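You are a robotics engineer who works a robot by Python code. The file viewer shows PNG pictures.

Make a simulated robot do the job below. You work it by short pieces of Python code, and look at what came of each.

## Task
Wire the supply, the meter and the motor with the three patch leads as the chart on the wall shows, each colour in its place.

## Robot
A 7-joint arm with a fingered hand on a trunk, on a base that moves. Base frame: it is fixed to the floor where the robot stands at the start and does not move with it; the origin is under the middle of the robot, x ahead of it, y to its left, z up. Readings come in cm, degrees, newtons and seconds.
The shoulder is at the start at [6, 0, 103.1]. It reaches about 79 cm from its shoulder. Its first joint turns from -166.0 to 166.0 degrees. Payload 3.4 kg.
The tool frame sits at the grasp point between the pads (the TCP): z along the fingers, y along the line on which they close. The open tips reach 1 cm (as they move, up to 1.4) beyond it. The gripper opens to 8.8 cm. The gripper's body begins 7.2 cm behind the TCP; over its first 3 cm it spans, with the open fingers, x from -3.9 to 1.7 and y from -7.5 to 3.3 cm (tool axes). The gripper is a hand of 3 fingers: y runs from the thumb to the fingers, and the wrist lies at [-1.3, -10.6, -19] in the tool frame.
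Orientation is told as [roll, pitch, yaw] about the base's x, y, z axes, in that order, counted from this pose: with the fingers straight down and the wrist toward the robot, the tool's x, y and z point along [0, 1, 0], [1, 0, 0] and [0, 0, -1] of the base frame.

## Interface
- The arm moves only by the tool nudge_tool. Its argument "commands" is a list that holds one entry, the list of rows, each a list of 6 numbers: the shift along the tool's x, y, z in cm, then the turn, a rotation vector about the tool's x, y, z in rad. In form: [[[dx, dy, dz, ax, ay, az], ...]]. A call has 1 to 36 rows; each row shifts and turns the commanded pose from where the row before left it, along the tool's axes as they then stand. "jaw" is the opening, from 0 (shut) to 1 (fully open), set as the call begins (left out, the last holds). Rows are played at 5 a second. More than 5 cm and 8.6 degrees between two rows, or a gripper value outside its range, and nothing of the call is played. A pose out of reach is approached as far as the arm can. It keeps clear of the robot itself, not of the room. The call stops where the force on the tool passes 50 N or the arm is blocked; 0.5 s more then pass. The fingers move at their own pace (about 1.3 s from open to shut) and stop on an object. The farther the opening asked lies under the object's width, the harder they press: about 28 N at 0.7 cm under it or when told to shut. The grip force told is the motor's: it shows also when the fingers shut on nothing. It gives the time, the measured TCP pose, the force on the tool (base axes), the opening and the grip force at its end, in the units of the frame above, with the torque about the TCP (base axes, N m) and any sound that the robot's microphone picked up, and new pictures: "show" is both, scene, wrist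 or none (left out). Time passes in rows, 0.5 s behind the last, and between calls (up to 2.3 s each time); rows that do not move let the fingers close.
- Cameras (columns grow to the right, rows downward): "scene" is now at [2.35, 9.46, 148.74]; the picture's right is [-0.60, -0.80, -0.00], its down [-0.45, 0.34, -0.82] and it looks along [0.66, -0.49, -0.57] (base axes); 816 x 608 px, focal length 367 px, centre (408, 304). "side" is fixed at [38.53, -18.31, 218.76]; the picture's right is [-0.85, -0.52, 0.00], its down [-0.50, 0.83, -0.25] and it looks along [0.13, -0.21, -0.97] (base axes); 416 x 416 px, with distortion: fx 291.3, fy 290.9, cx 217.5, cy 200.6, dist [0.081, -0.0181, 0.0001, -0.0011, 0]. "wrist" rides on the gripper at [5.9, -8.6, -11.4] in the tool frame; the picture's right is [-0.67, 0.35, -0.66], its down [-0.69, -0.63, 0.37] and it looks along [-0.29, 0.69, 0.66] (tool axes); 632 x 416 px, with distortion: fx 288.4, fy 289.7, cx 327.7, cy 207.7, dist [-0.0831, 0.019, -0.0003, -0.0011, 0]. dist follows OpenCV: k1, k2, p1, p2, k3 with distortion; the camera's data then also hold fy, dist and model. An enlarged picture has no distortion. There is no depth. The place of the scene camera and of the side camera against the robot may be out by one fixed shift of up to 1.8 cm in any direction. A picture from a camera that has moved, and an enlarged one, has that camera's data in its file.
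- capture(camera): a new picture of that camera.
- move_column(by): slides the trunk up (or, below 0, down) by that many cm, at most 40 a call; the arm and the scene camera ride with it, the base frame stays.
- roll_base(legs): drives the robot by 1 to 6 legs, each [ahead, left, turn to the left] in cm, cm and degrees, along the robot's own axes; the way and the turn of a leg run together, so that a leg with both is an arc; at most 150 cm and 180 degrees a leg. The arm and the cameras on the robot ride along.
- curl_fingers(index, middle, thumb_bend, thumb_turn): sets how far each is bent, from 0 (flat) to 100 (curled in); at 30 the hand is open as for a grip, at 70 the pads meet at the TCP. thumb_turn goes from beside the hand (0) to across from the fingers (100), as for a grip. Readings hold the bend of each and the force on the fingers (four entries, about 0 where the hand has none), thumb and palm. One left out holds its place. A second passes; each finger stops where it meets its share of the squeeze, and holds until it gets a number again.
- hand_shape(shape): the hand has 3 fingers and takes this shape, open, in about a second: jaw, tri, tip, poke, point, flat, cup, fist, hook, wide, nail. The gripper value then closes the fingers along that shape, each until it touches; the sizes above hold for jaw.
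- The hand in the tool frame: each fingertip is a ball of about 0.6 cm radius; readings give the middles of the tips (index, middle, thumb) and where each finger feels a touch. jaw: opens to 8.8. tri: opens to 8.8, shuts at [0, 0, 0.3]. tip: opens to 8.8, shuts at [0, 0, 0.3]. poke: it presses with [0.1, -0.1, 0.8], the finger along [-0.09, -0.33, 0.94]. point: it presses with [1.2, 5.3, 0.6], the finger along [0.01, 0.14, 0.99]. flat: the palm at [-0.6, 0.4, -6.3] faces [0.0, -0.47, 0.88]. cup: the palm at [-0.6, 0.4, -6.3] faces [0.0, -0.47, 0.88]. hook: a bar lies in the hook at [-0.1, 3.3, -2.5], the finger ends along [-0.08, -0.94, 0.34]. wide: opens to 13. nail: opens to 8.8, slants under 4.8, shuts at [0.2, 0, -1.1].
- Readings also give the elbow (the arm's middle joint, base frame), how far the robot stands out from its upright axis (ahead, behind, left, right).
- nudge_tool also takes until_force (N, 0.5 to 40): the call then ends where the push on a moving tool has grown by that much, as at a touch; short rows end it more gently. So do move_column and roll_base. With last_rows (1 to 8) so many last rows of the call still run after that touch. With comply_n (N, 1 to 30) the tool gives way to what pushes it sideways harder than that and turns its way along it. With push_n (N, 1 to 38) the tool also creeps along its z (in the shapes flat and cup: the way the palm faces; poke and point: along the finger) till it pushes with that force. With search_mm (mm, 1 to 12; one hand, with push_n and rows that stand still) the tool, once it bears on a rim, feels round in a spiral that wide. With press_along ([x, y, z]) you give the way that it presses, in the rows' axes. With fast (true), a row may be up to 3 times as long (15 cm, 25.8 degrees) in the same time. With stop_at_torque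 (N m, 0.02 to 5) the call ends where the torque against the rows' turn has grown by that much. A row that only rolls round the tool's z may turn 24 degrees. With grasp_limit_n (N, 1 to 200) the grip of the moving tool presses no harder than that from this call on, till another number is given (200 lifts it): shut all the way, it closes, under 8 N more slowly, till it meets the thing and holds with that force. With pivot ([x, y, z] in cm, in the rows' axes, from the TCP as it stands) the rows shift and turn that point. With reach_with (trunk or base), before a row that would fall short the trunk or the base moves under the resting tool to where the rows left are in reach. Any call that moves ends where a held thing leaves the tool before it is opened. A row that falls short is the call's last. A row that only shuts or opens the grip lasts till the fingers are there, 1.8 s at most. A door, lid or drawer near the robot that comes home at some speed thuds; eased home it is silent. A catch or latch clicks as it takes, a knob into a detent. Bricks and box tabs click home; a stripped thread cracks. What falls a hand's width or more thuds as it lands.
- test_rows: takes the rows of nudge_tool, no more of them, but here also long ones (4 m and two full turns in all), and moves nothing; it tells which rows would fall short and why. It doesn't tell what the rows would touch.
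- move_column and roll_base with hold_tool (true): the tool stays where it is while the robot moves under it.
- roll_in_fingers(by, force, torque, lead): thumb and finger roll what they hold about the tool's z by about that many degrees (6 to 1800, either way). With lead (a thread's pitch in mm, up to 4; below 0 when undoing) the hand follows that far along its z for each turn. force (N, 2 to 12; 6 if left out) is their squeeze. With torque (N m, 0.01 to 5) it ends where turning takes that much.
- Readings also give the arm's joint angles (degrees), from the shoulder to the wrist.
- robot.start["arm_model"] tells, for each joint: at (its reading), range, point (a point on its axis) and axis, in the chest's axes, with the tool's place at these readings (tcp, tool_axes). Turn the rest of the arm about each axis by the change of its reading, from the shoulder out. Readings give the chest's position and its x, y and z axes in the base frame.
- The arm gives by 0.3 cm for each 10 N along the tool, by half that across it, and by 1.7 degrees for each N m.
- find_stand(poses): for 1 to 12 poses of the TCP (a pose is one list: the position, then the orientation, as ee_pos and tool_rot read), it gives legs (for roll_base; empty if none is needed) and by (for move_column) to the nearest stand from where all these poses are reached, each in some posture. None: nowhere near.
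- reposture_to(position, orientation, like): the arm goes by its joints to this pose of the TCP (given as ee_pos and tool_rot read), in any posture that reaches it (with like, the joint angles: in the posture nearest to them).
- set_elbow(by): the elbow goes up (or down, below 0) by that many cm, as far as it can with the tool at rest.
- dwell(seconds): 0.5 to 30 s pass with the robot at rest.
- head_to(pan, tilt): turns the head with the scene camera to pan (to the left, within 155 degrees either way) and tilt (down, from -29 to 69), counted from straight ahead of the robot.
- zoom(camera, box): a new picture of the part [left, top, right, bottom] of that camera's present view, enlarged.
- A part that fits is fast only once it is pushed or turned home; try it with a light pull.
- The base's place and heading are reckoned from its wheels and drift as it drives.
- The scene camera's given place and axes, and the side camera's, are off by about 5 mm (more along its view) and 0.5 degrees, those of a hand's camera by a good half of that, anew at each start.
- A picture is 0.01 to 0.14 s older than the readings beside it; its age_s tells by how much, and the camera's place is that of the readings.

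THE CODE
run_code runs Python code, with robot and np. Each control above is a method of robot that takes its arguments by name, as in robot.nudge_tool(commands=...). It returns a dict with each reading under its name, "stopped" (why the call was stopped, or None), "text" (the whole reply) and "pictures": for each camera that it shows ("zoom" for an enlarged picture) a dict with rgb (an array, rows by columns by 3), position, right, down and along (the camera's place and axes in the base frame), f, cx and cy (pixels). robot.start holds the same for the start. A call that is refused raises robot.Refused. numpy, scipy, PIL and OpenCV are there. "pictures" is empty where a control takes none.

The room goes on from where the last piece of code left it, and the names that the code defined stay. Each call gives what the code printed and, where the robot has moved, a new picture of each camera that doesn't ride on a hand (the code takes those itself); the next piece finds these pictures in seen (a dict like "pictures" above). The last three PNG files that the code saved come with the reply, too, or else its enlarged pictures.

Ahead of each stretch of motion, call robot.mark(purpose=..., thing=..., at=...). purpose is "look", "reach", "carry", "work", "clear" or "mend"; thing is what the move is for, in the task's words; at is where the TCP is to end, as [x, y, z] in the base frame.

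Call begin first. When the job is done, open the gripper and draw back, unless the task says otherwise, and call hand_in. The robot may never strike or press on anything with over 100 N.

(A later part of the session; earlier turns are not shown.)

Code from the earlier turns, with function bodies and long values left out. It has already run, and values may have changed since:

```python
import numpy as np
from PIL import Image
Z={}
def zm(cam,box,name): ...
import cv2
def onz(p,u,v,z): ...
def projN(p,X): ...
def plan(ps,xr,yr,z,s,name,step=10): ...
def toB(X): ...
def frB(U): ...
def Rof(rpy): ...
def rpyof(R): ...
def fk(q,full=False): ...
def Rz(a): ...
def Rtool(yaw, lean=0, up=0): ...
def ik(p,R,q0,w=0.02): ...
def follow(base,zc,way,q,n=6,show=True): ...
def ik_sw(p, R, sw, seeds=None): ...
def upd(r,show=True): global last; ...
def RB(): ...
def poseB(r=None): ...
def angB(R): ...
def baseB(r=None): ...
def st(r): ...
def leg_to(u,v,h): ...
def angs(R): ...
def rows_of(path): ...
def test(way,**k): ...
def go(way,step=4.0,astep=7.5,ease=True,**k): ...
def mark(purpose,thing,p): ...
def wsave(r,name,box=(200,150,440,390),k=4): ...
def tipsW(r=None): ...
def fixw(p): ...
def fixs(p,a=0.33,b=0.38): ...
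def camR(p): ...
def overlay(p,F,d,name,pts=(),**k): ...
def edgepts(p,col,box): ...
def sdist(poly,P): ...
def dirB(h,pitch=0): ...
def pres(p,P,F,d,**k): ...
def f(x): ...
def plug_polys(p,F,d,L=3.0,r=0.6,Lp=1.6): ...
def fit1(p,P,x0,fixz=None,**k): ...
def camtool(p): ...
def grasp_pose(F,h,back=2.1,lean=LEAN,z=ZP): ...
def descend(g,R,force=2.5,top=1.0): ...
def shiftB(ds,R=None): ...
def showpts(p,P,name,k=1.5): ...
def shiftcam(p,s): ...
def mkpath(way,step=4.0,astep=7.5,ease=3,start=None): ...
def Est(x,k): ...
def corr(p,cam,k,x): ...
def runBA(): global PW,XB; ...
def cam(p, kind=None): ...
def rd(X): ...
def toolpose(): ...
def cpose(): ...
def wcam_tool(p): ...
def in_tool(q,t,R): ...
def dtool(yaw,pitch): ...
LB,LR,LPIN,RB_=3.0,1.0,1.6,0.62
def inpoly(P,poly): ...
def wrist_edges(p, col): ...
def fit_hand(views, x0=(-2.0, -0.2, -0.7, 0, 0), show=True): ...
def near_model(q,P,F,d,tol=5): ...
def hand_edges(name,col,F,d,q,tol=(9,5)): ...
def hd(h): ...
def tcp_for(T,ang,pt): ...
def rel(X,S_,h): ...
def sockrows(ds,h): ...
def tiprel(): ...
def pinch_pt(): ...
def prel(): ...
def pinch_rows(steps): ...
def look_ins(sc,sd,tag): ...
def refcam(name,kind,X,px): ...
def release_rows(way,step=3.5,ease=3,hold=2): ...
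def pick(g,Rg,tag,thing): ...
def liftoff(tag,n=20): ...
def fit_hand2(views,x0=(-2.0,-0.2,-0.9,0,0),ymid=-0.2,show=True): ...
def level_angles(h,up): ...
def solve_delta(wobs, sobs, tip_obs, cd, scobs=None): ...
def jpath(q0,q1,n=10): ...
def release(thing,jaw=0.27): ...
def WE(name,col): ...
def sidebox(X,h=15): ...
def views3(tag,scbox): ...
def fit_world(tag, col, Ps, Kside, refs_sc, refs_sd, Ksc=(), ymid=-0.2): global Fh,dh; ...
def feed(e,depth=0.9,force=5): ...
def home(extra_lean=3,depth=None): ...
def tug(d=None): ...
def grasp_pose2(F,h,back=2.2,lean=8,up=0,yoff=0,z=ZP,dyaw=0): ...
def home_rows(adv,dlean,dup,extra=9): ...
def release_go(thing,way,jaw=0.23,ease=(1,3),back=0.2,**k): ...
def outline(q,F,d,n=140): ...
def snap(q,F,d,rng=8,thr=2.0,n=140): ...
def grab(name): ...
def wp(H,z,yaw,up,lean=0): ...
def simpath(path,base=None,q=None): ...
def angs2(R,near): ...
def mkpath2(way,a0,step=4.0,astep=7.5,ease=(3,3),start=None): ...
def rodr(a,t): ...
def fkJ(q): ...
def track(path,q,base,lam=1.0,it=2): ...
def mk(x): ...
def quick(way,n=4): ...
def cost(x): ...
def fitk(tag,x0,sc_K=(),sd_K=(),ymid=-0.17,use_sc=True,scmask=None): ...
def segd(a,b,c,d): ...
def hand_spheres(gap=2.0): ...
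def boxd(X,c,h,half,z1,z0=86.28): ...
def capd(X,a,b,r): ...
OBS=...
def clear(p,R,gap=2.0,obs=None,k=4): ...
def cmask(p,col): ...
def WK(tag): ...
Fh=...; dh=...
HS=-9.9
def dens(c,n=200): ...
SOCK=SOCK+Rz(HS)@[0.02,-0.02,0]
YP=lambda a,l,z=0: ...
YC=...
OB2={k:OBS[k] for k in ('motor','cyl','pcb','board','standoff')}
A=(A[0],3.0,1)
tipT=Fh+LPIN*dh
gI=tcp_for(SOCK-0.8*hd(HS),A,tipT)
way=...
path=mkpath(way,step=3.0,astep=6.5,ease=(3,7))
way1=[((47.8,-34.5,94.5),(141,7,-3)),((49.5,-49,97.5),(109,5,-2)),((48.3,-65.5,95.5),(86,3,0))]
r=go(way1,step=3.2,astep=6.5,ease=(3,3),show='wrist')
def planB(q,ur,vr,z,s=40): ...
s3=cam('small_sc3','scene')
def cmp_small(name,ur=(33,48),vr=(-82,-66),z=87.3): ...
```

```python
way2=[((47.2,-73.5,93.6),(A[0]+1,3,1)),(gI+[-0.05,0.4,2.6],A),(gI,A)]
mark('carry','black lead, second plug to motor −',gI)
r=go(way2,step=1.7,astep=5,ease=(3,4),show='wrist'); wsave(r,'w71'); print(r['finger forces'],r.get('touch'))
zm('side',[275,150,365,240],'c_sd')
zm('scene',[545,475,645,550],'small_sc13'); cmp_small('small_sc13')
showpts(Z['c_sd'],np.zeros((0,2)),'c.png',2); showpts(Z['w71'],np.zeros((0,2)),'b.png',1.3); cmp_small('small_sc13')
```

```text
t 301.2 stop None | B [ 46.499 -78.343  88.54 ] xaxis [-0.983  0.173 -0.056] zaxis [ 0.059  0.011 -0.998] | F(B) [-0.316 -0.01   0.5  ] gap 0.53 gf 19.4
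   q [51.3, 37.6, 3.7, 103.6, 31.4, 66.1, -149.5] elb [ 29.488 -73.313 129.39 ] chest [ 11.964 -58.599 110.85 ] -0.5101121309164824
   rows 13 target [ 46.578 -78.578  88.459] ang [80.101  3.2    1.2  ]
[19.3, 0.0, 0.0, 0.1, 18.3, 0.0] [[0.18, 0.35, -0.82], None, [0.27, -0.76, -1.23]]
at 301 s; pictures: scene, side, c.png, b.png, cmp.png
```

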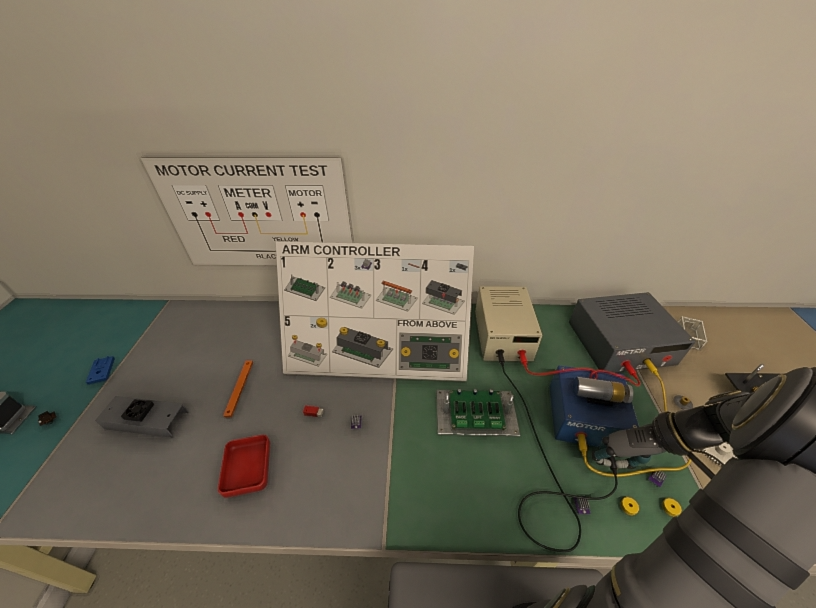

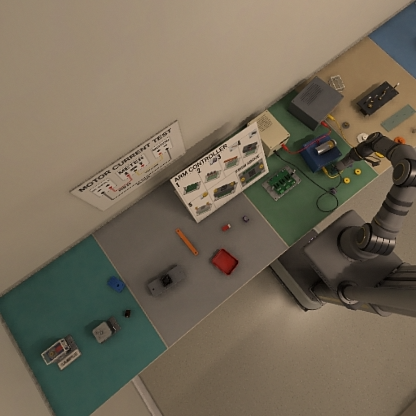

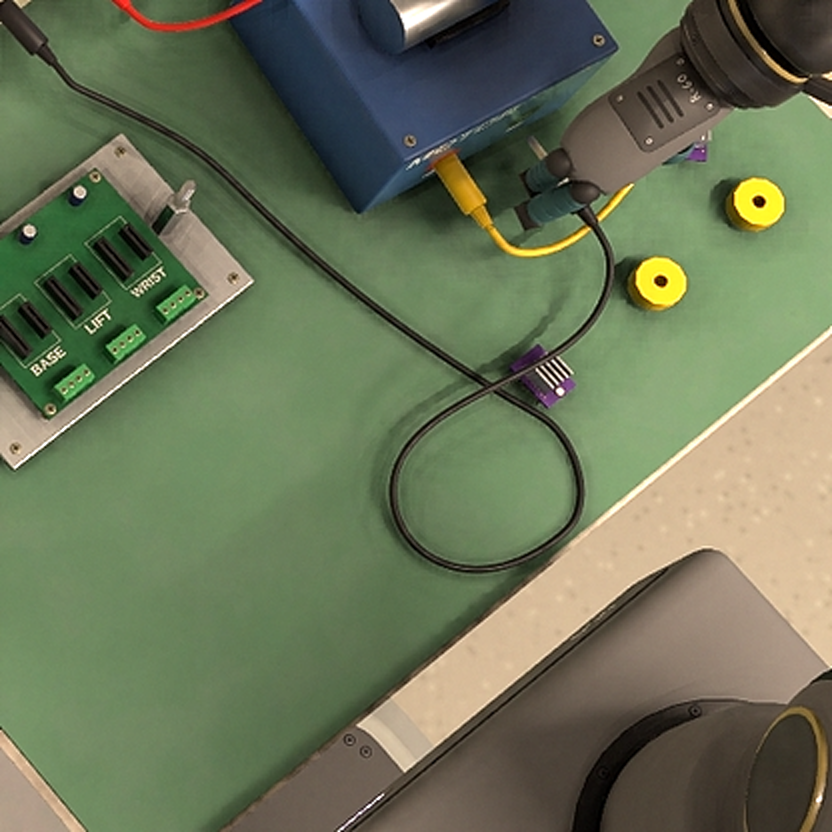

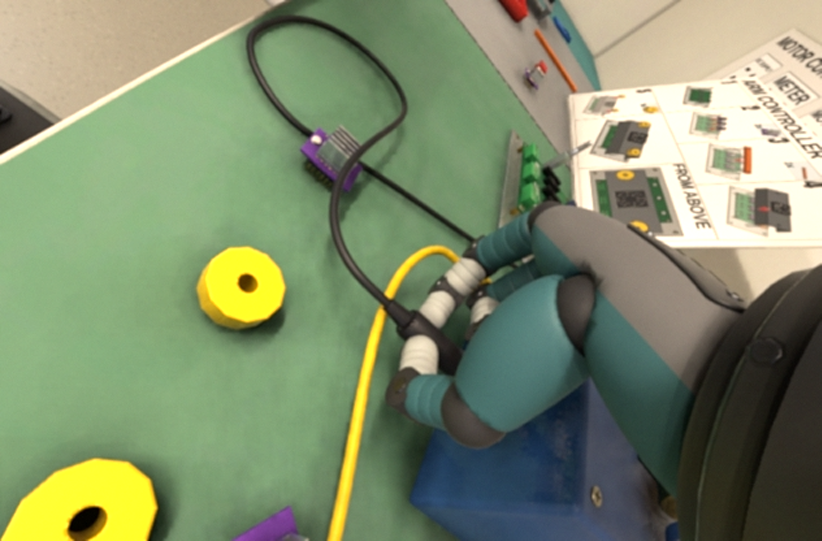

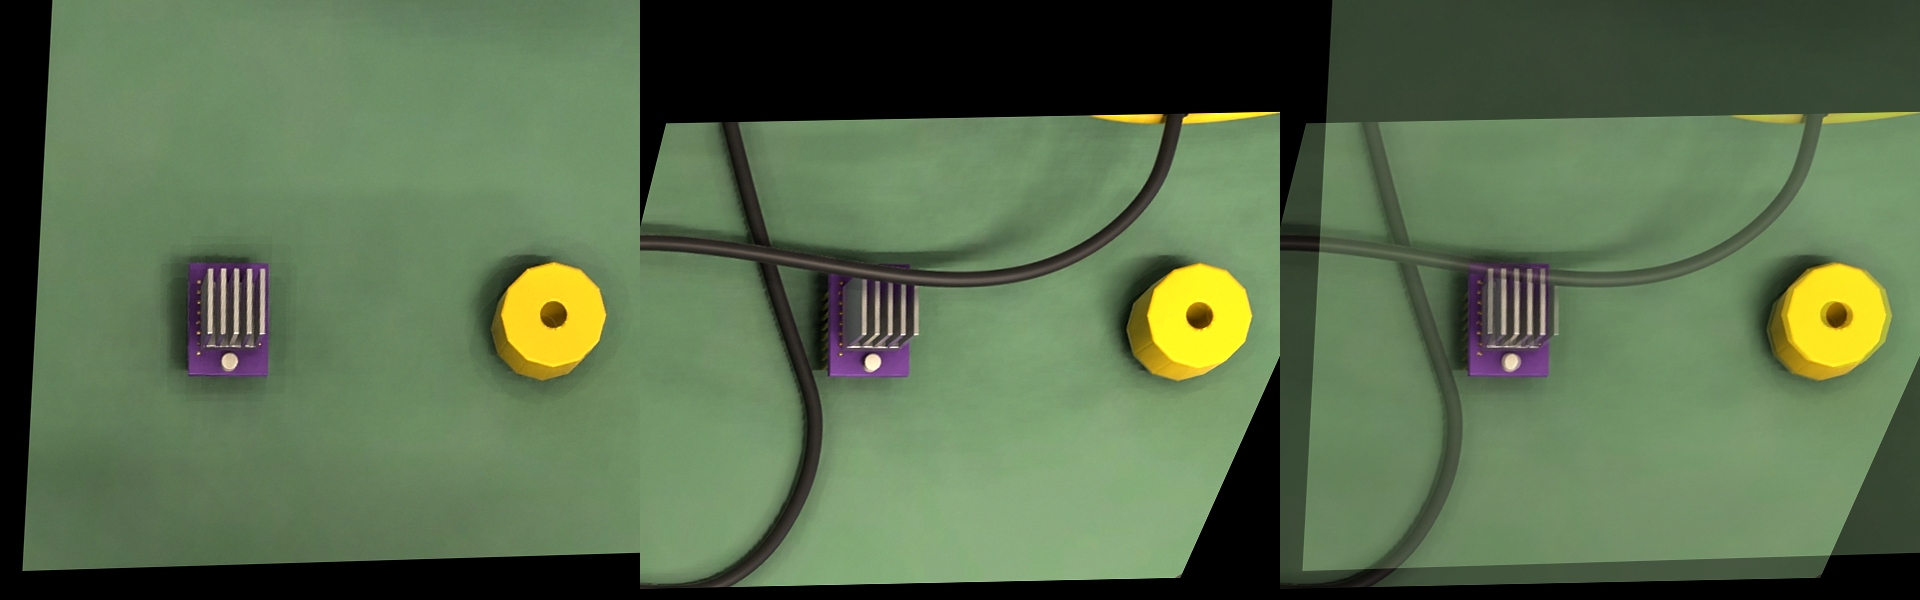

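```python
views3('w72z3',[572,418,642,470]); showpts(Z['w72z3'],np.zeros((0,2)),'c.png',1)
```

```text
tip rel [-0.891  0.185  0.074]
at 301 s; pictures: a.png, b.png, c.png
```

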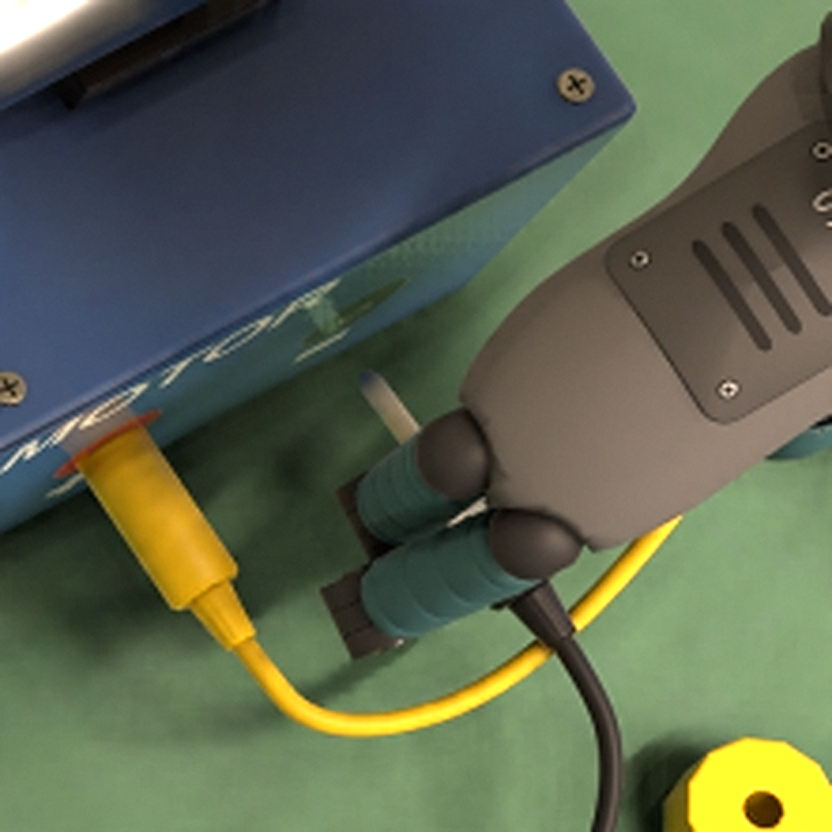

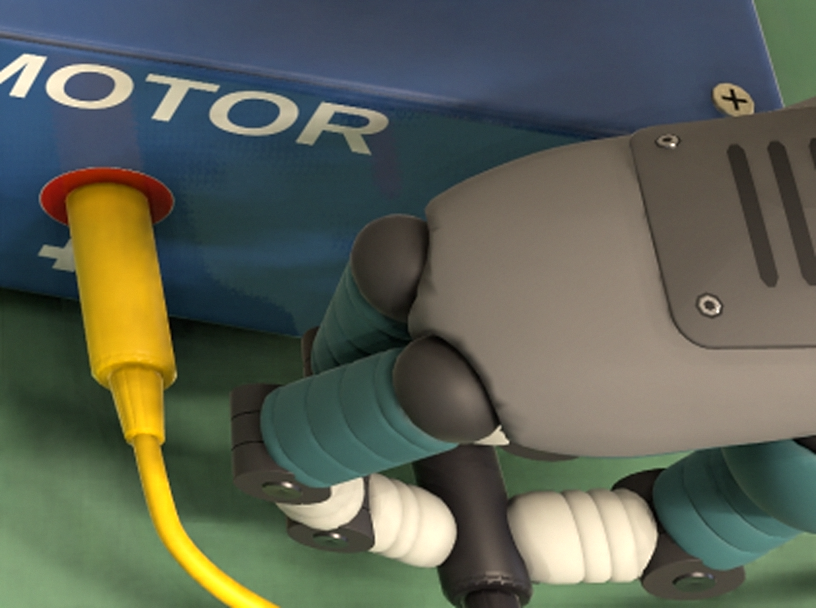

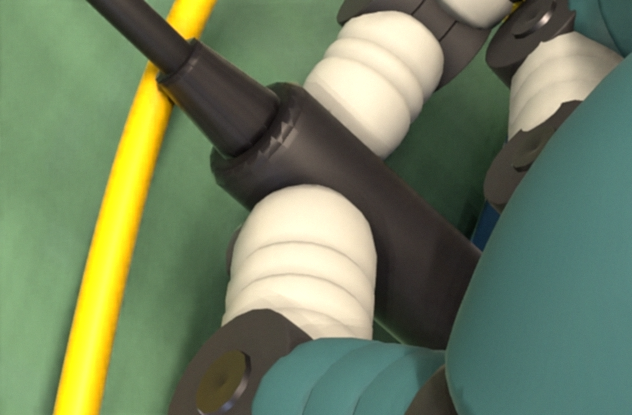

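```python
zm('scene',[572,424,642,476],'h_sc'); showpts(Z['h_sc'],np.zeros((0,2)),'b.png',1)
q=refcam('mot_sc11','scene',frB(SOCK),(448.5,362)); yr=toB(onz(q,224,503,89.72)); sFR=toB(onz(q,681,240,94.05)); print(rel(yr,SOCK,HS),sFR)
q=refcam('mot_sd12','side',frB(SOCK),(223,186)); sFRd=toB(onz(q,289.5,118,94.05)); yrd=toB(onz(q,189,284,89.72)); print(rel(yrd,SOCK,HS),sFRd)
```

```text
[-4.017  5.002  0.02 ] [ 50.97  -82.631  94.05 ]
[-3.981  4.974  0.02 ] [ 50.965 -82.637  94.05 ]
at 301 s; pictures: h_sc.png, b.png
```

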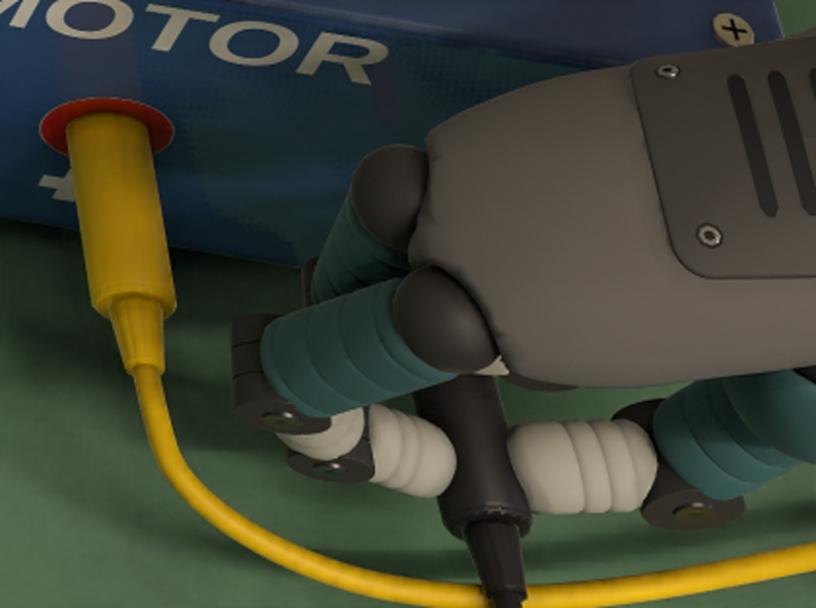

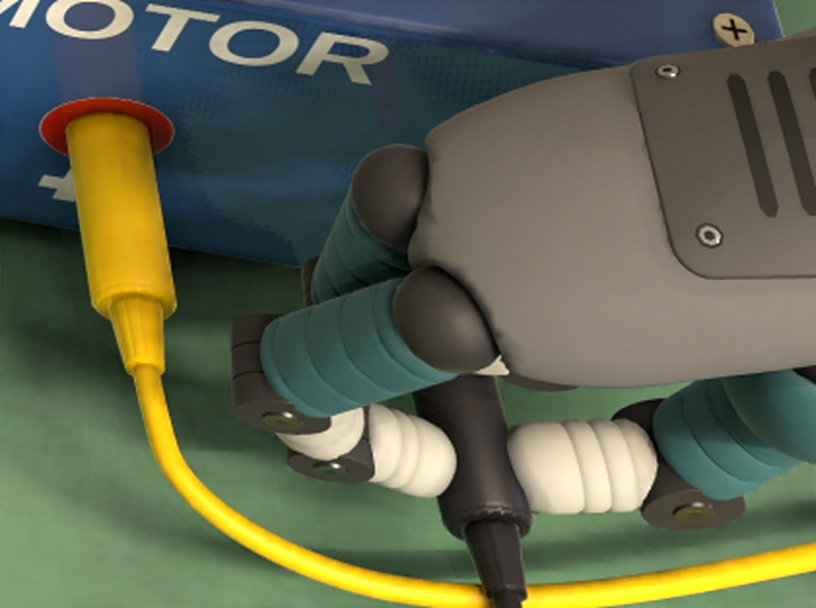

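```python
Pw=np.array([(158,84),(184,115),(208,143),(203,42),(235,64),(264,85),(284,82),(303,87),(345,126),(392,170),(440,214),(475,246),(211,162),(217,182),(245,205),(380,326),(400,343)],float)
Ps=np.array([(412,398),(417,418),(439,505),(445,525),(497,385),(503,410),(506,425),(528,500),(532,520),(472,565),(483,593),(523,560),(526,590)],float)
e=fit_world('w72z3',Pw,Ps,[(1.6,182.5,186),(-4.0,280.5,320.5)],[(yr,(146,373)),(sFR,(733,29))],[(sFRd,(288,43)),(yrd,(121,322.5))],Ksc=[(-4.0,507,600)],ymid=-0.17)
```

```text
scene anchor shifts [[0.07, 0.01, 0.03], [-0.0, 0.01, -0.01]]
side anchor shifts [[-0.04, 0.02, -0.01], [0.04, -0.02, 0.01]]
in hand [-1.79  -0.045 -1.01 ] [ 2.785 -1.387] shift [-0.035 -0.007 -0.091] cost 11.823495895628362
TIP REL (cameras) [-0.927  0.4   -0.109] (robot) [-0.892  0.407 -0.018] dir [0.998 0.049 0.032]
at 301 s; pictures: fit.png
```

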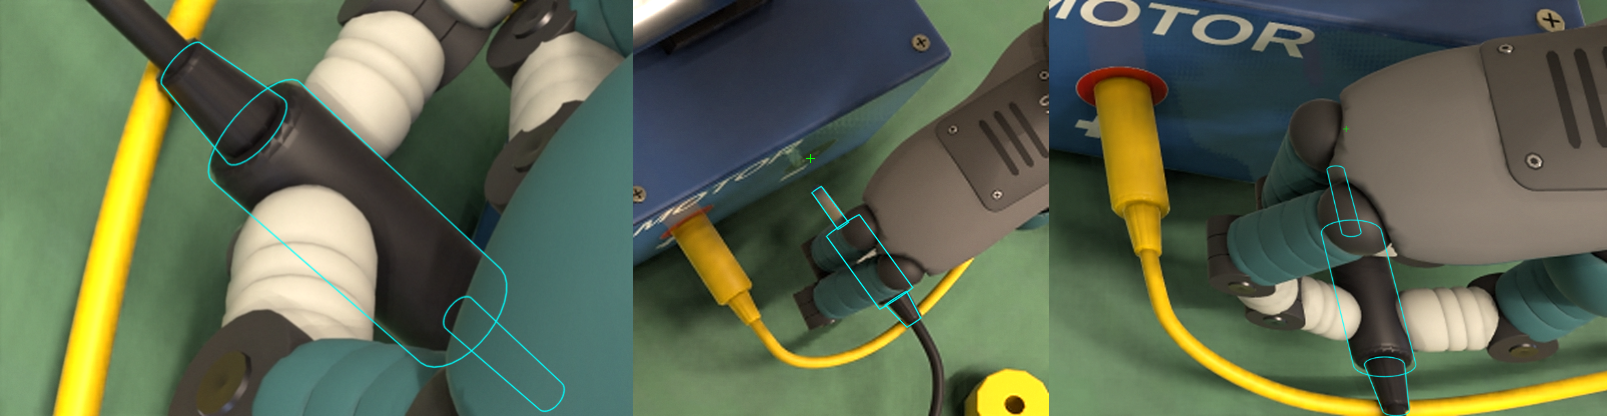

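```python
def tip_rows(steps):
    # steps: (shift of the pin's tip in the socket frame, dyaw, dlean), cumulative from now
    p0,R_=cpose(); a0=angs(R_); T=Fh+LPIN*dh; c=p0+R_@T; path=[(p0,R_)]
    for s,dy,dl in steps:
        R=Rtool(a0[0]+dy,a0[1]+dl,a0[2]); path.append((c+Rz(HS)@np.array(s,float)-R@T,R))
    return rows_of(path)
mark('work','black lead plug into motor −',cpose()[0]+2.5*hd(HS))
r=upd(robot.nudge_tool(commands=[tip_rows([((0.12,-0.15,0.02),-1,-0.3),((0.3,-0.32,0.04),-2.1,-0.6),((0.48,-0.39,0.05),-2.6,-0.7)])],until_force=5))
zm('wrist',[285,222,365,302],'w73z3'); zm('scene',[572,424,642,476],'h_sc'); t,Rt,_=toolpose(); zm('side',sidebox(t+Rt@Fh),'h_sd'); print(tiprel())
showpts(Z['h_sd'],np.zeros((0,2)),'a.png',2); showpts(Z['h_sc'],np.zeros((0,2)),'b.png',1); showpts(Z['w73z3'],np.zeros((0,2)),'c.png',1)
```

```text
t 302.2 stop None | B [ 46.918 -78.754  88.61 ] xaxis [-0.976  0.215 -0.04 ] zaxis [ 0.043  0.008 -0.999] | F(B) [-0.316 -0.01  -0.5  ] gap 0.5 gf 20.0
   q [51.1, 38.0, 3.4, 102.7, 32.1, 65.9, -147.2] elb [ 29.817 -72.936 129.78 ] chest [ 11.973 -58.596 110.85 ] -0.5101121309164824
[-0.435 -0.054 -0.029]
at 303 s; pictures: scene, side, a.png, b.png, c.png
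```

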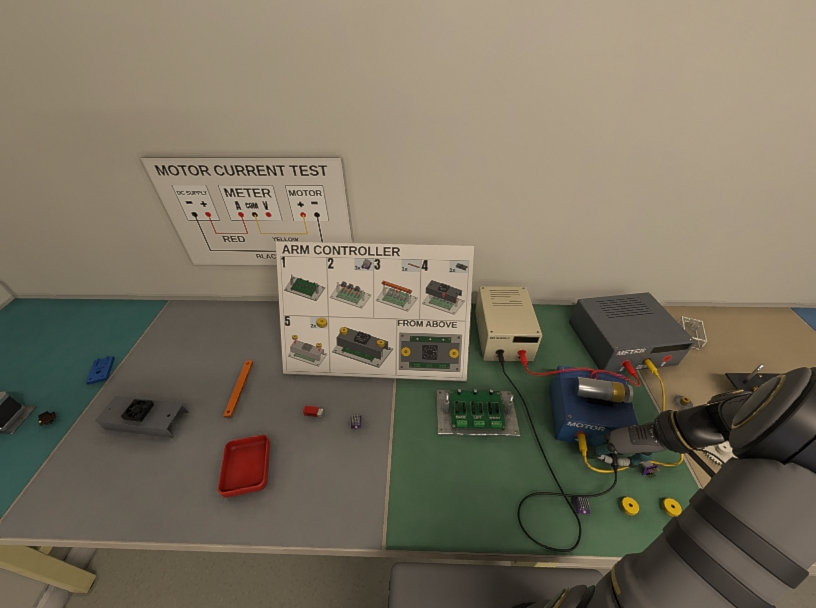

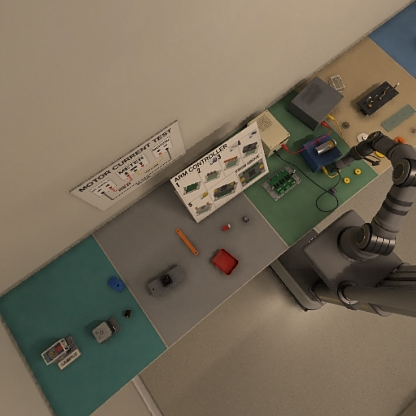

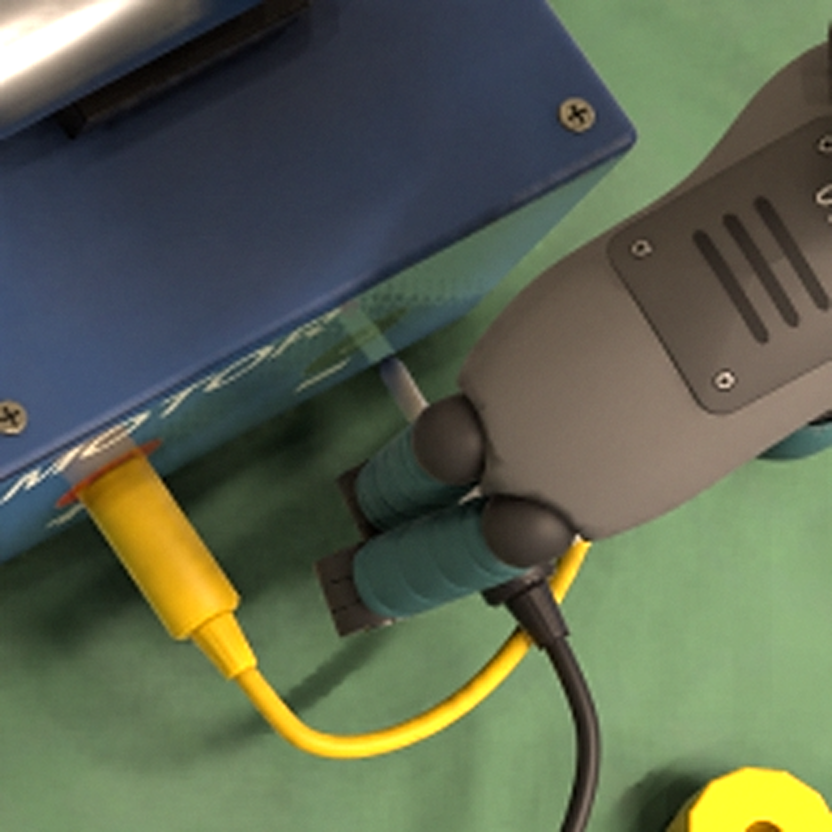

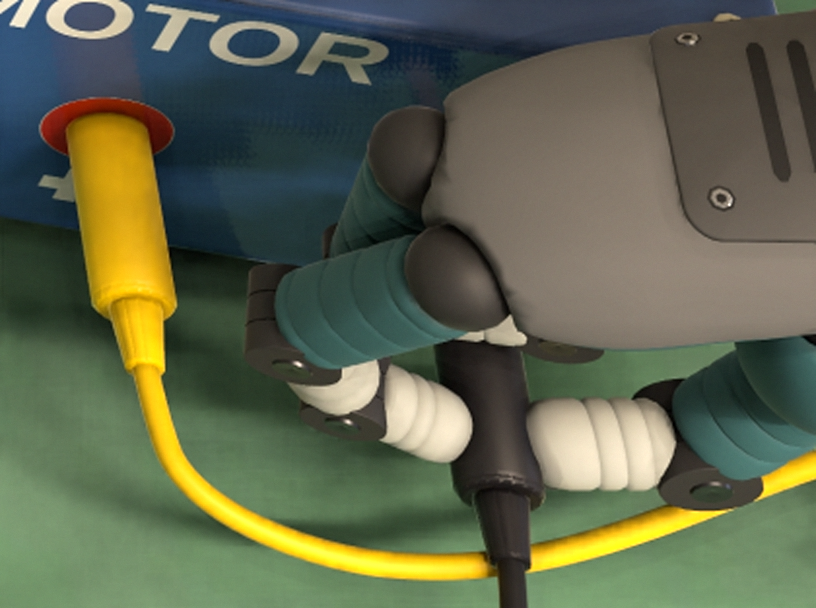

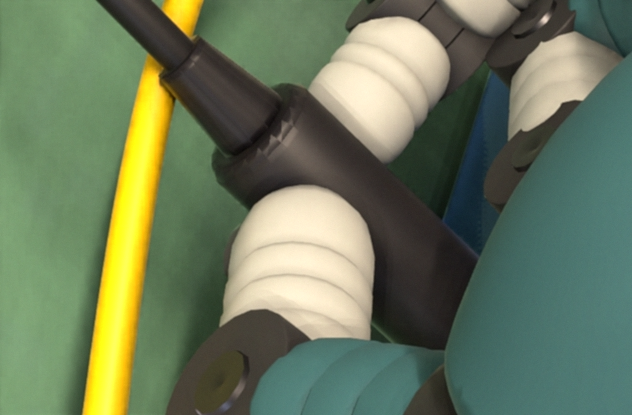

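```python
zm('scene',[610,440,700,507],'small_sc14')
cmp_small('small_sc14',ur=(38,53),vr=(-93,-77))
r=robot.capture(camera='wrist'); Z['w74']=r['pictures']['wrist']; showpts(Z['w74'],np.zeros((0,2)),'b.png',1.3)
showpts(Z['small_sc14'],np.zeros((0,2)),'a.png',1); cmp_small('small_sc14',ur=(38,53),vr=(-93,-77))
```

```text
at 303 s; pictures: b.png, a.png, cmp.png
```

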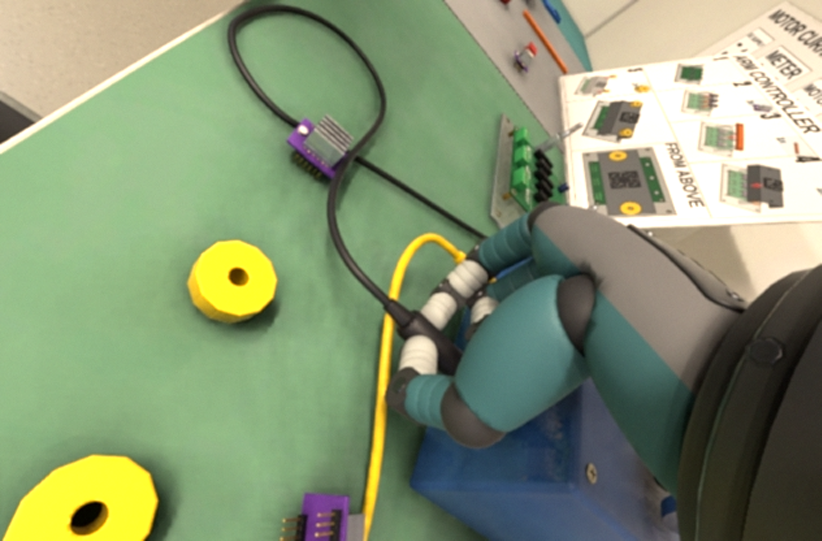

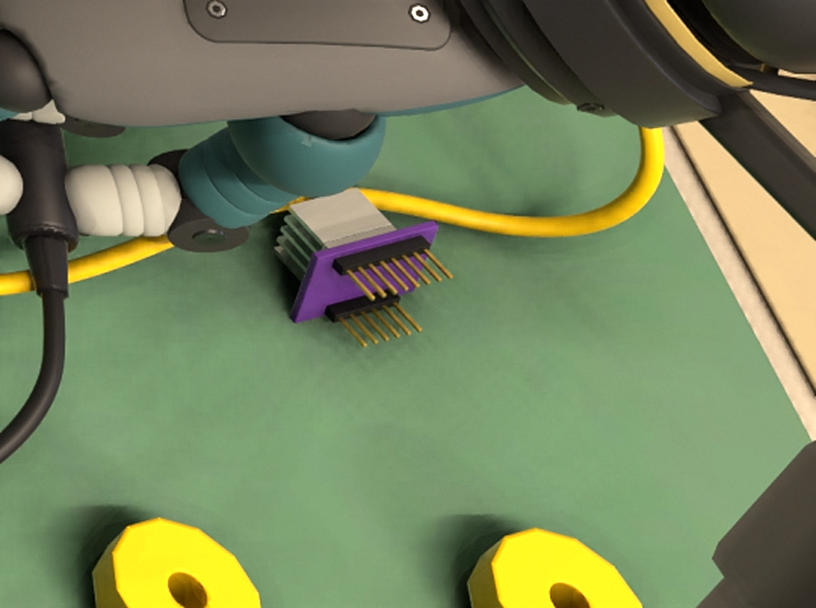

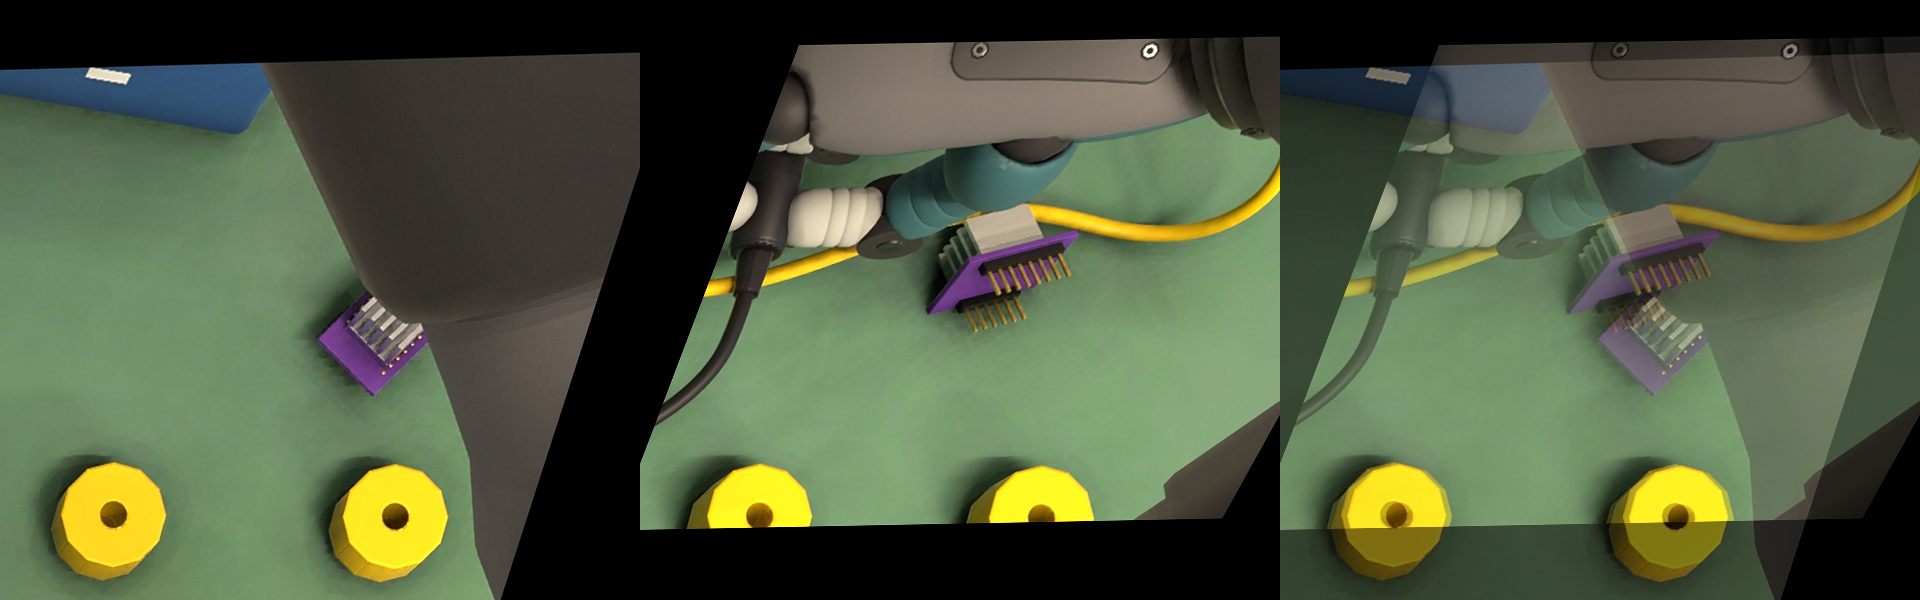

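```python
Pw=np.array([(160,82),(186,113),(210,141),(205,40),(237,63),(266,85),(287,84),(306,90),(346,130),(392,174),(440,220),(475,253),(212,162),(218,182),(246,205),(380,328),(400,344)],float)
Ps=np.array([(434,352),(438,378),(451,478),(457,498),(523,355),(527,385),(529,402),(542,475),(545,494),(479,530),(489,560),(529,528),(531,558)],float)
e=fit_world('w73z3',Pw,Ps,[(1.6,194.5,180),(-4.0,276,320.5)],[(yr,(146,373))],[(sFRd,(288,57)),(yrd,(121.5,337))],Ksc=[(-4.0,511,568)],ymid=-0.17)
```

```text
scene anchor shifts [[0.07, 0.01, 0.03]]
side anchor shifts [[-0.05, 0.03, -0.02], [0.06, -0.03, 0.02]]
in hand [-1.829 -0.153 -1.042] [-0.141  0.12 ] shift [-0.043  0.015  0.042] cost 13.604797434390573
TIP REL (cameras) [-0.448 -0.232  0.085] (robot) [-0.405 -0.247  0.044] dir [ 0.998 -0.046  0.043]
at 303 s; pictures: fit.png
```

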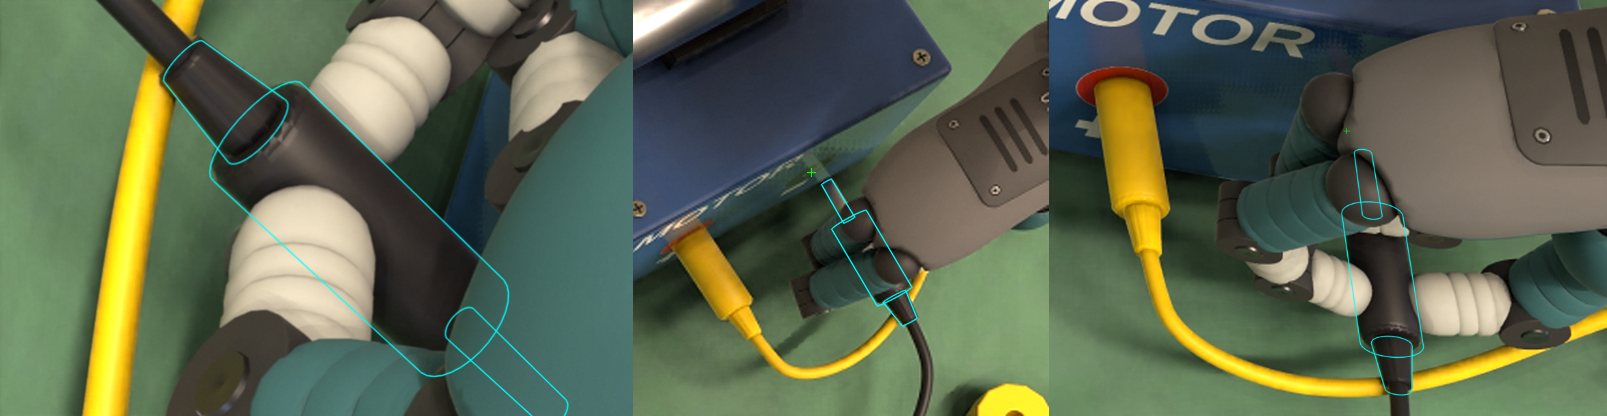

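```python
steps=[((0.03,0.14,-0.03),1.4,-0.3),((0.1,0.24,-0.06),2.5,-0.6)]+[((0.1+0.17*i,0.24,-0.06),2.5,-0.6) for i in range(1,9)]
r=upd(robot.nudge_tool(commands=[tip_rows(steps)],until_force=5))
print('tip rel',tiprel(),'pinch',prel(),'F',Rz(-HS)@toB(r['force']),r['finger forces'],r.get('touch'))
zm('wrist',[285,222,365,302],'w75z3'); zm('scene',[572,424,642,476],'h_sc'); t,Rt,_=toolpose(); zm('side',sidebox(t+Rt@Fh),'h_sd')
showpts(Z['h_sd'],np.zeros((0,2)),'a.png',2); showpts(Z['h_sc'],np.zeros((0,2)),'b.png',1); showpts(Z['w75z3'],np.zeros((0,2)),'c.png',1)
```

```text
t 305.6 stop None | B [ 48.348 -78.96   88.69 ] xaxis [-0.984  0.174 -0.033] zaxis [ 0.035  0.008 -0.999] | F(B) [-1.063  0.567 -0.1  ] gap 0.5 gf 20.6
   q [49.5, 40.4, 3.9, 98.2, 30.6, 67.8, -145.6] elb [ 30.896 -73.315 128.48 ] chest [ 11.938 -58.587 110.85 ] -0.5101121309164824
tip rel [ 1.121 -0.004  0.091] pinch [-2.405  0.011 -0.033] F [-1.144  0.375 -0.1  ] [19.9, 0.1, 0.0, 0.0, 18.7, 0.0] [[0.17, 0.39, -0.87], None, [0.34, -0.81, -1.04]]
at 306 s; pictures: scene, side, a.png, b.png, c.png
```

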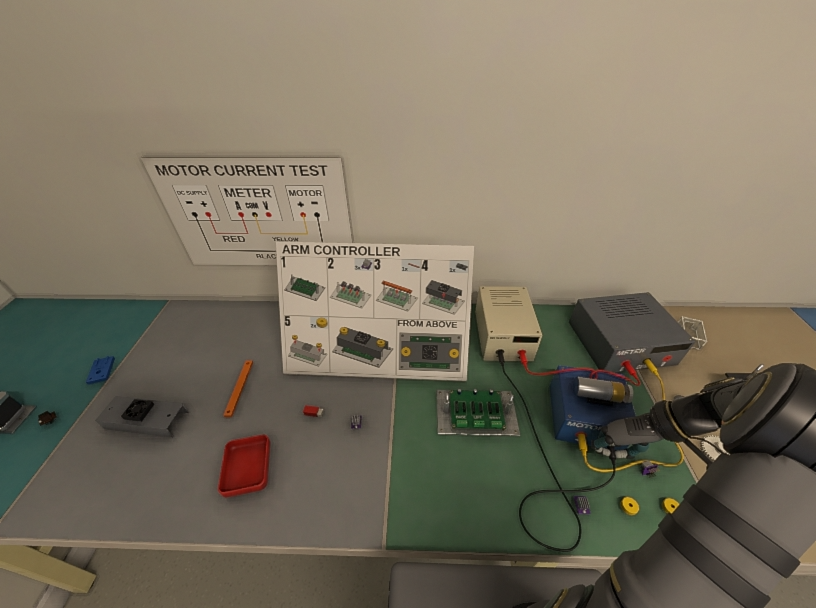

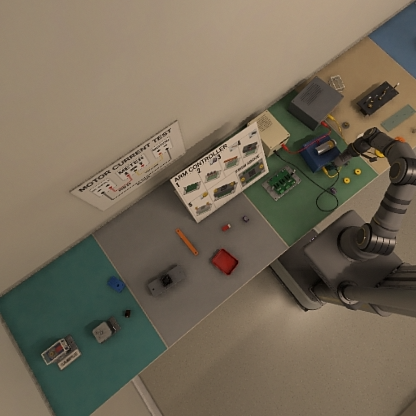

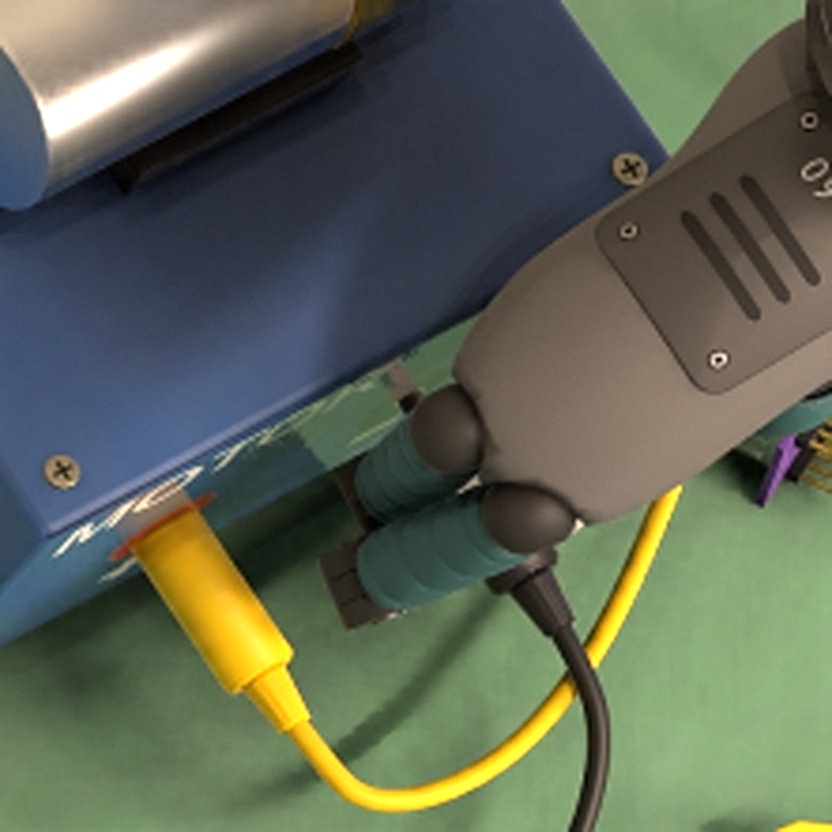

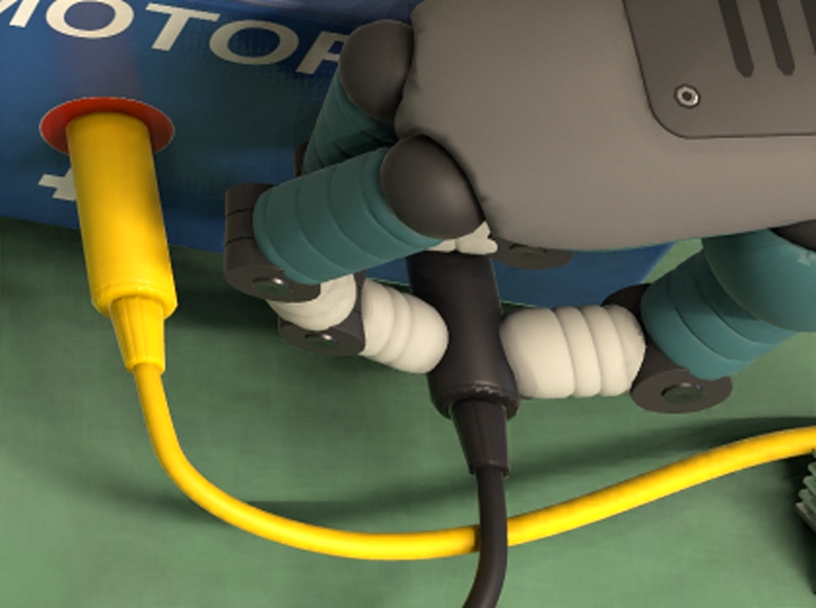

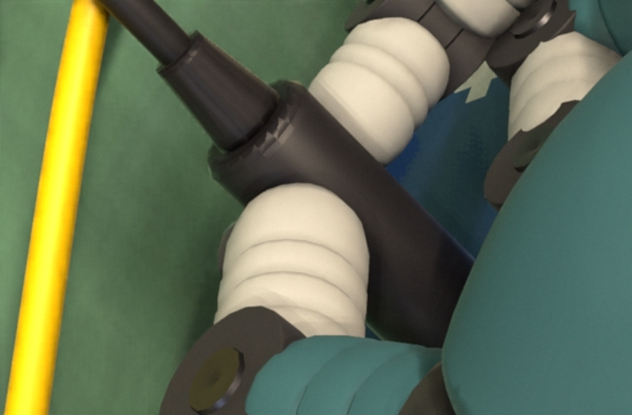

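```python
p0,R_=cpose(); a0=angs(R_); piv=np.array([0.2,-0.19,-1.05]); c=p0+R_@piv; path=[(p0,R_)]; s=0
for i,d in enumerate([0.14,0.16,0.2]+[0.12]*9):
    s+=d; k=min(1,(i+1)/3); R=Rtool(a0[0]+1.2*k,a0[1]+4.5*k,a0[2]); path.append((c+s*hd(HS)+[0,0,0.06*k]-R@piv,R))
mark('work','black lead plug into motor −',p0+0.8*hd(HS))
r=upd(robot.nudge_tool(commands=[rows_of(path)],until_force=13))
print('tip rel',tiprel(),'pinch',prel(),'F',Rz(-HS)@toB(r['force']),r['finger forces'],r.get('touch'),r.get('sound'))
zm('wrist',[285,222,365,302],'w76z3'); zm('scene',[572,424,642,476],'h_sc'); t,Rt,_=toolpose(); zm('side',sidebox(t+Rt@Fh),'h_sd')
showpts(Z['h_sd'],np.zeros((0,2)),'a.png',2); showpts(Z['h_sc'],np.zeros((0,2)),'b.png',1); showpts(Z['w76z3'],np.zeros((0,2)),'c.png',1)
```

```text
t 308.7 stop stopped in row 12: the force on the tool changed by as much as was asked; the commanded pose now lies on the row's line, as far along as the tool got | B [ 49.318 -79.103  88.73 ] xaxis [-0.982  0.152 -0.111] zaxis [ 0.113  0.002 -0.994] | F(B) [-6.411  0.614  0.1  ] gap 0.51 gf 19.7
   q [51.0, 40.3, 5.5, 98.6, 32.2, 66.2, -150.0] elb [ 30.114 -73.71  128.43 ] chest [ 11.904 -58.696 110.96 ] -0.5047564085299214
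tip rel [2.027 0.125 0.413] pinch [-1.478  0.064  0.014] F [-6.421 -0.498  0.1  ] [20.6, 0.0, 0.0, 0.1, 19.8, 0.0] [[0.04, 0.36, -0.76], None, [0.33, -0.77, -0.95]] None
at 309 s; pictures: scene, side, a.png, b.png, c.png
```

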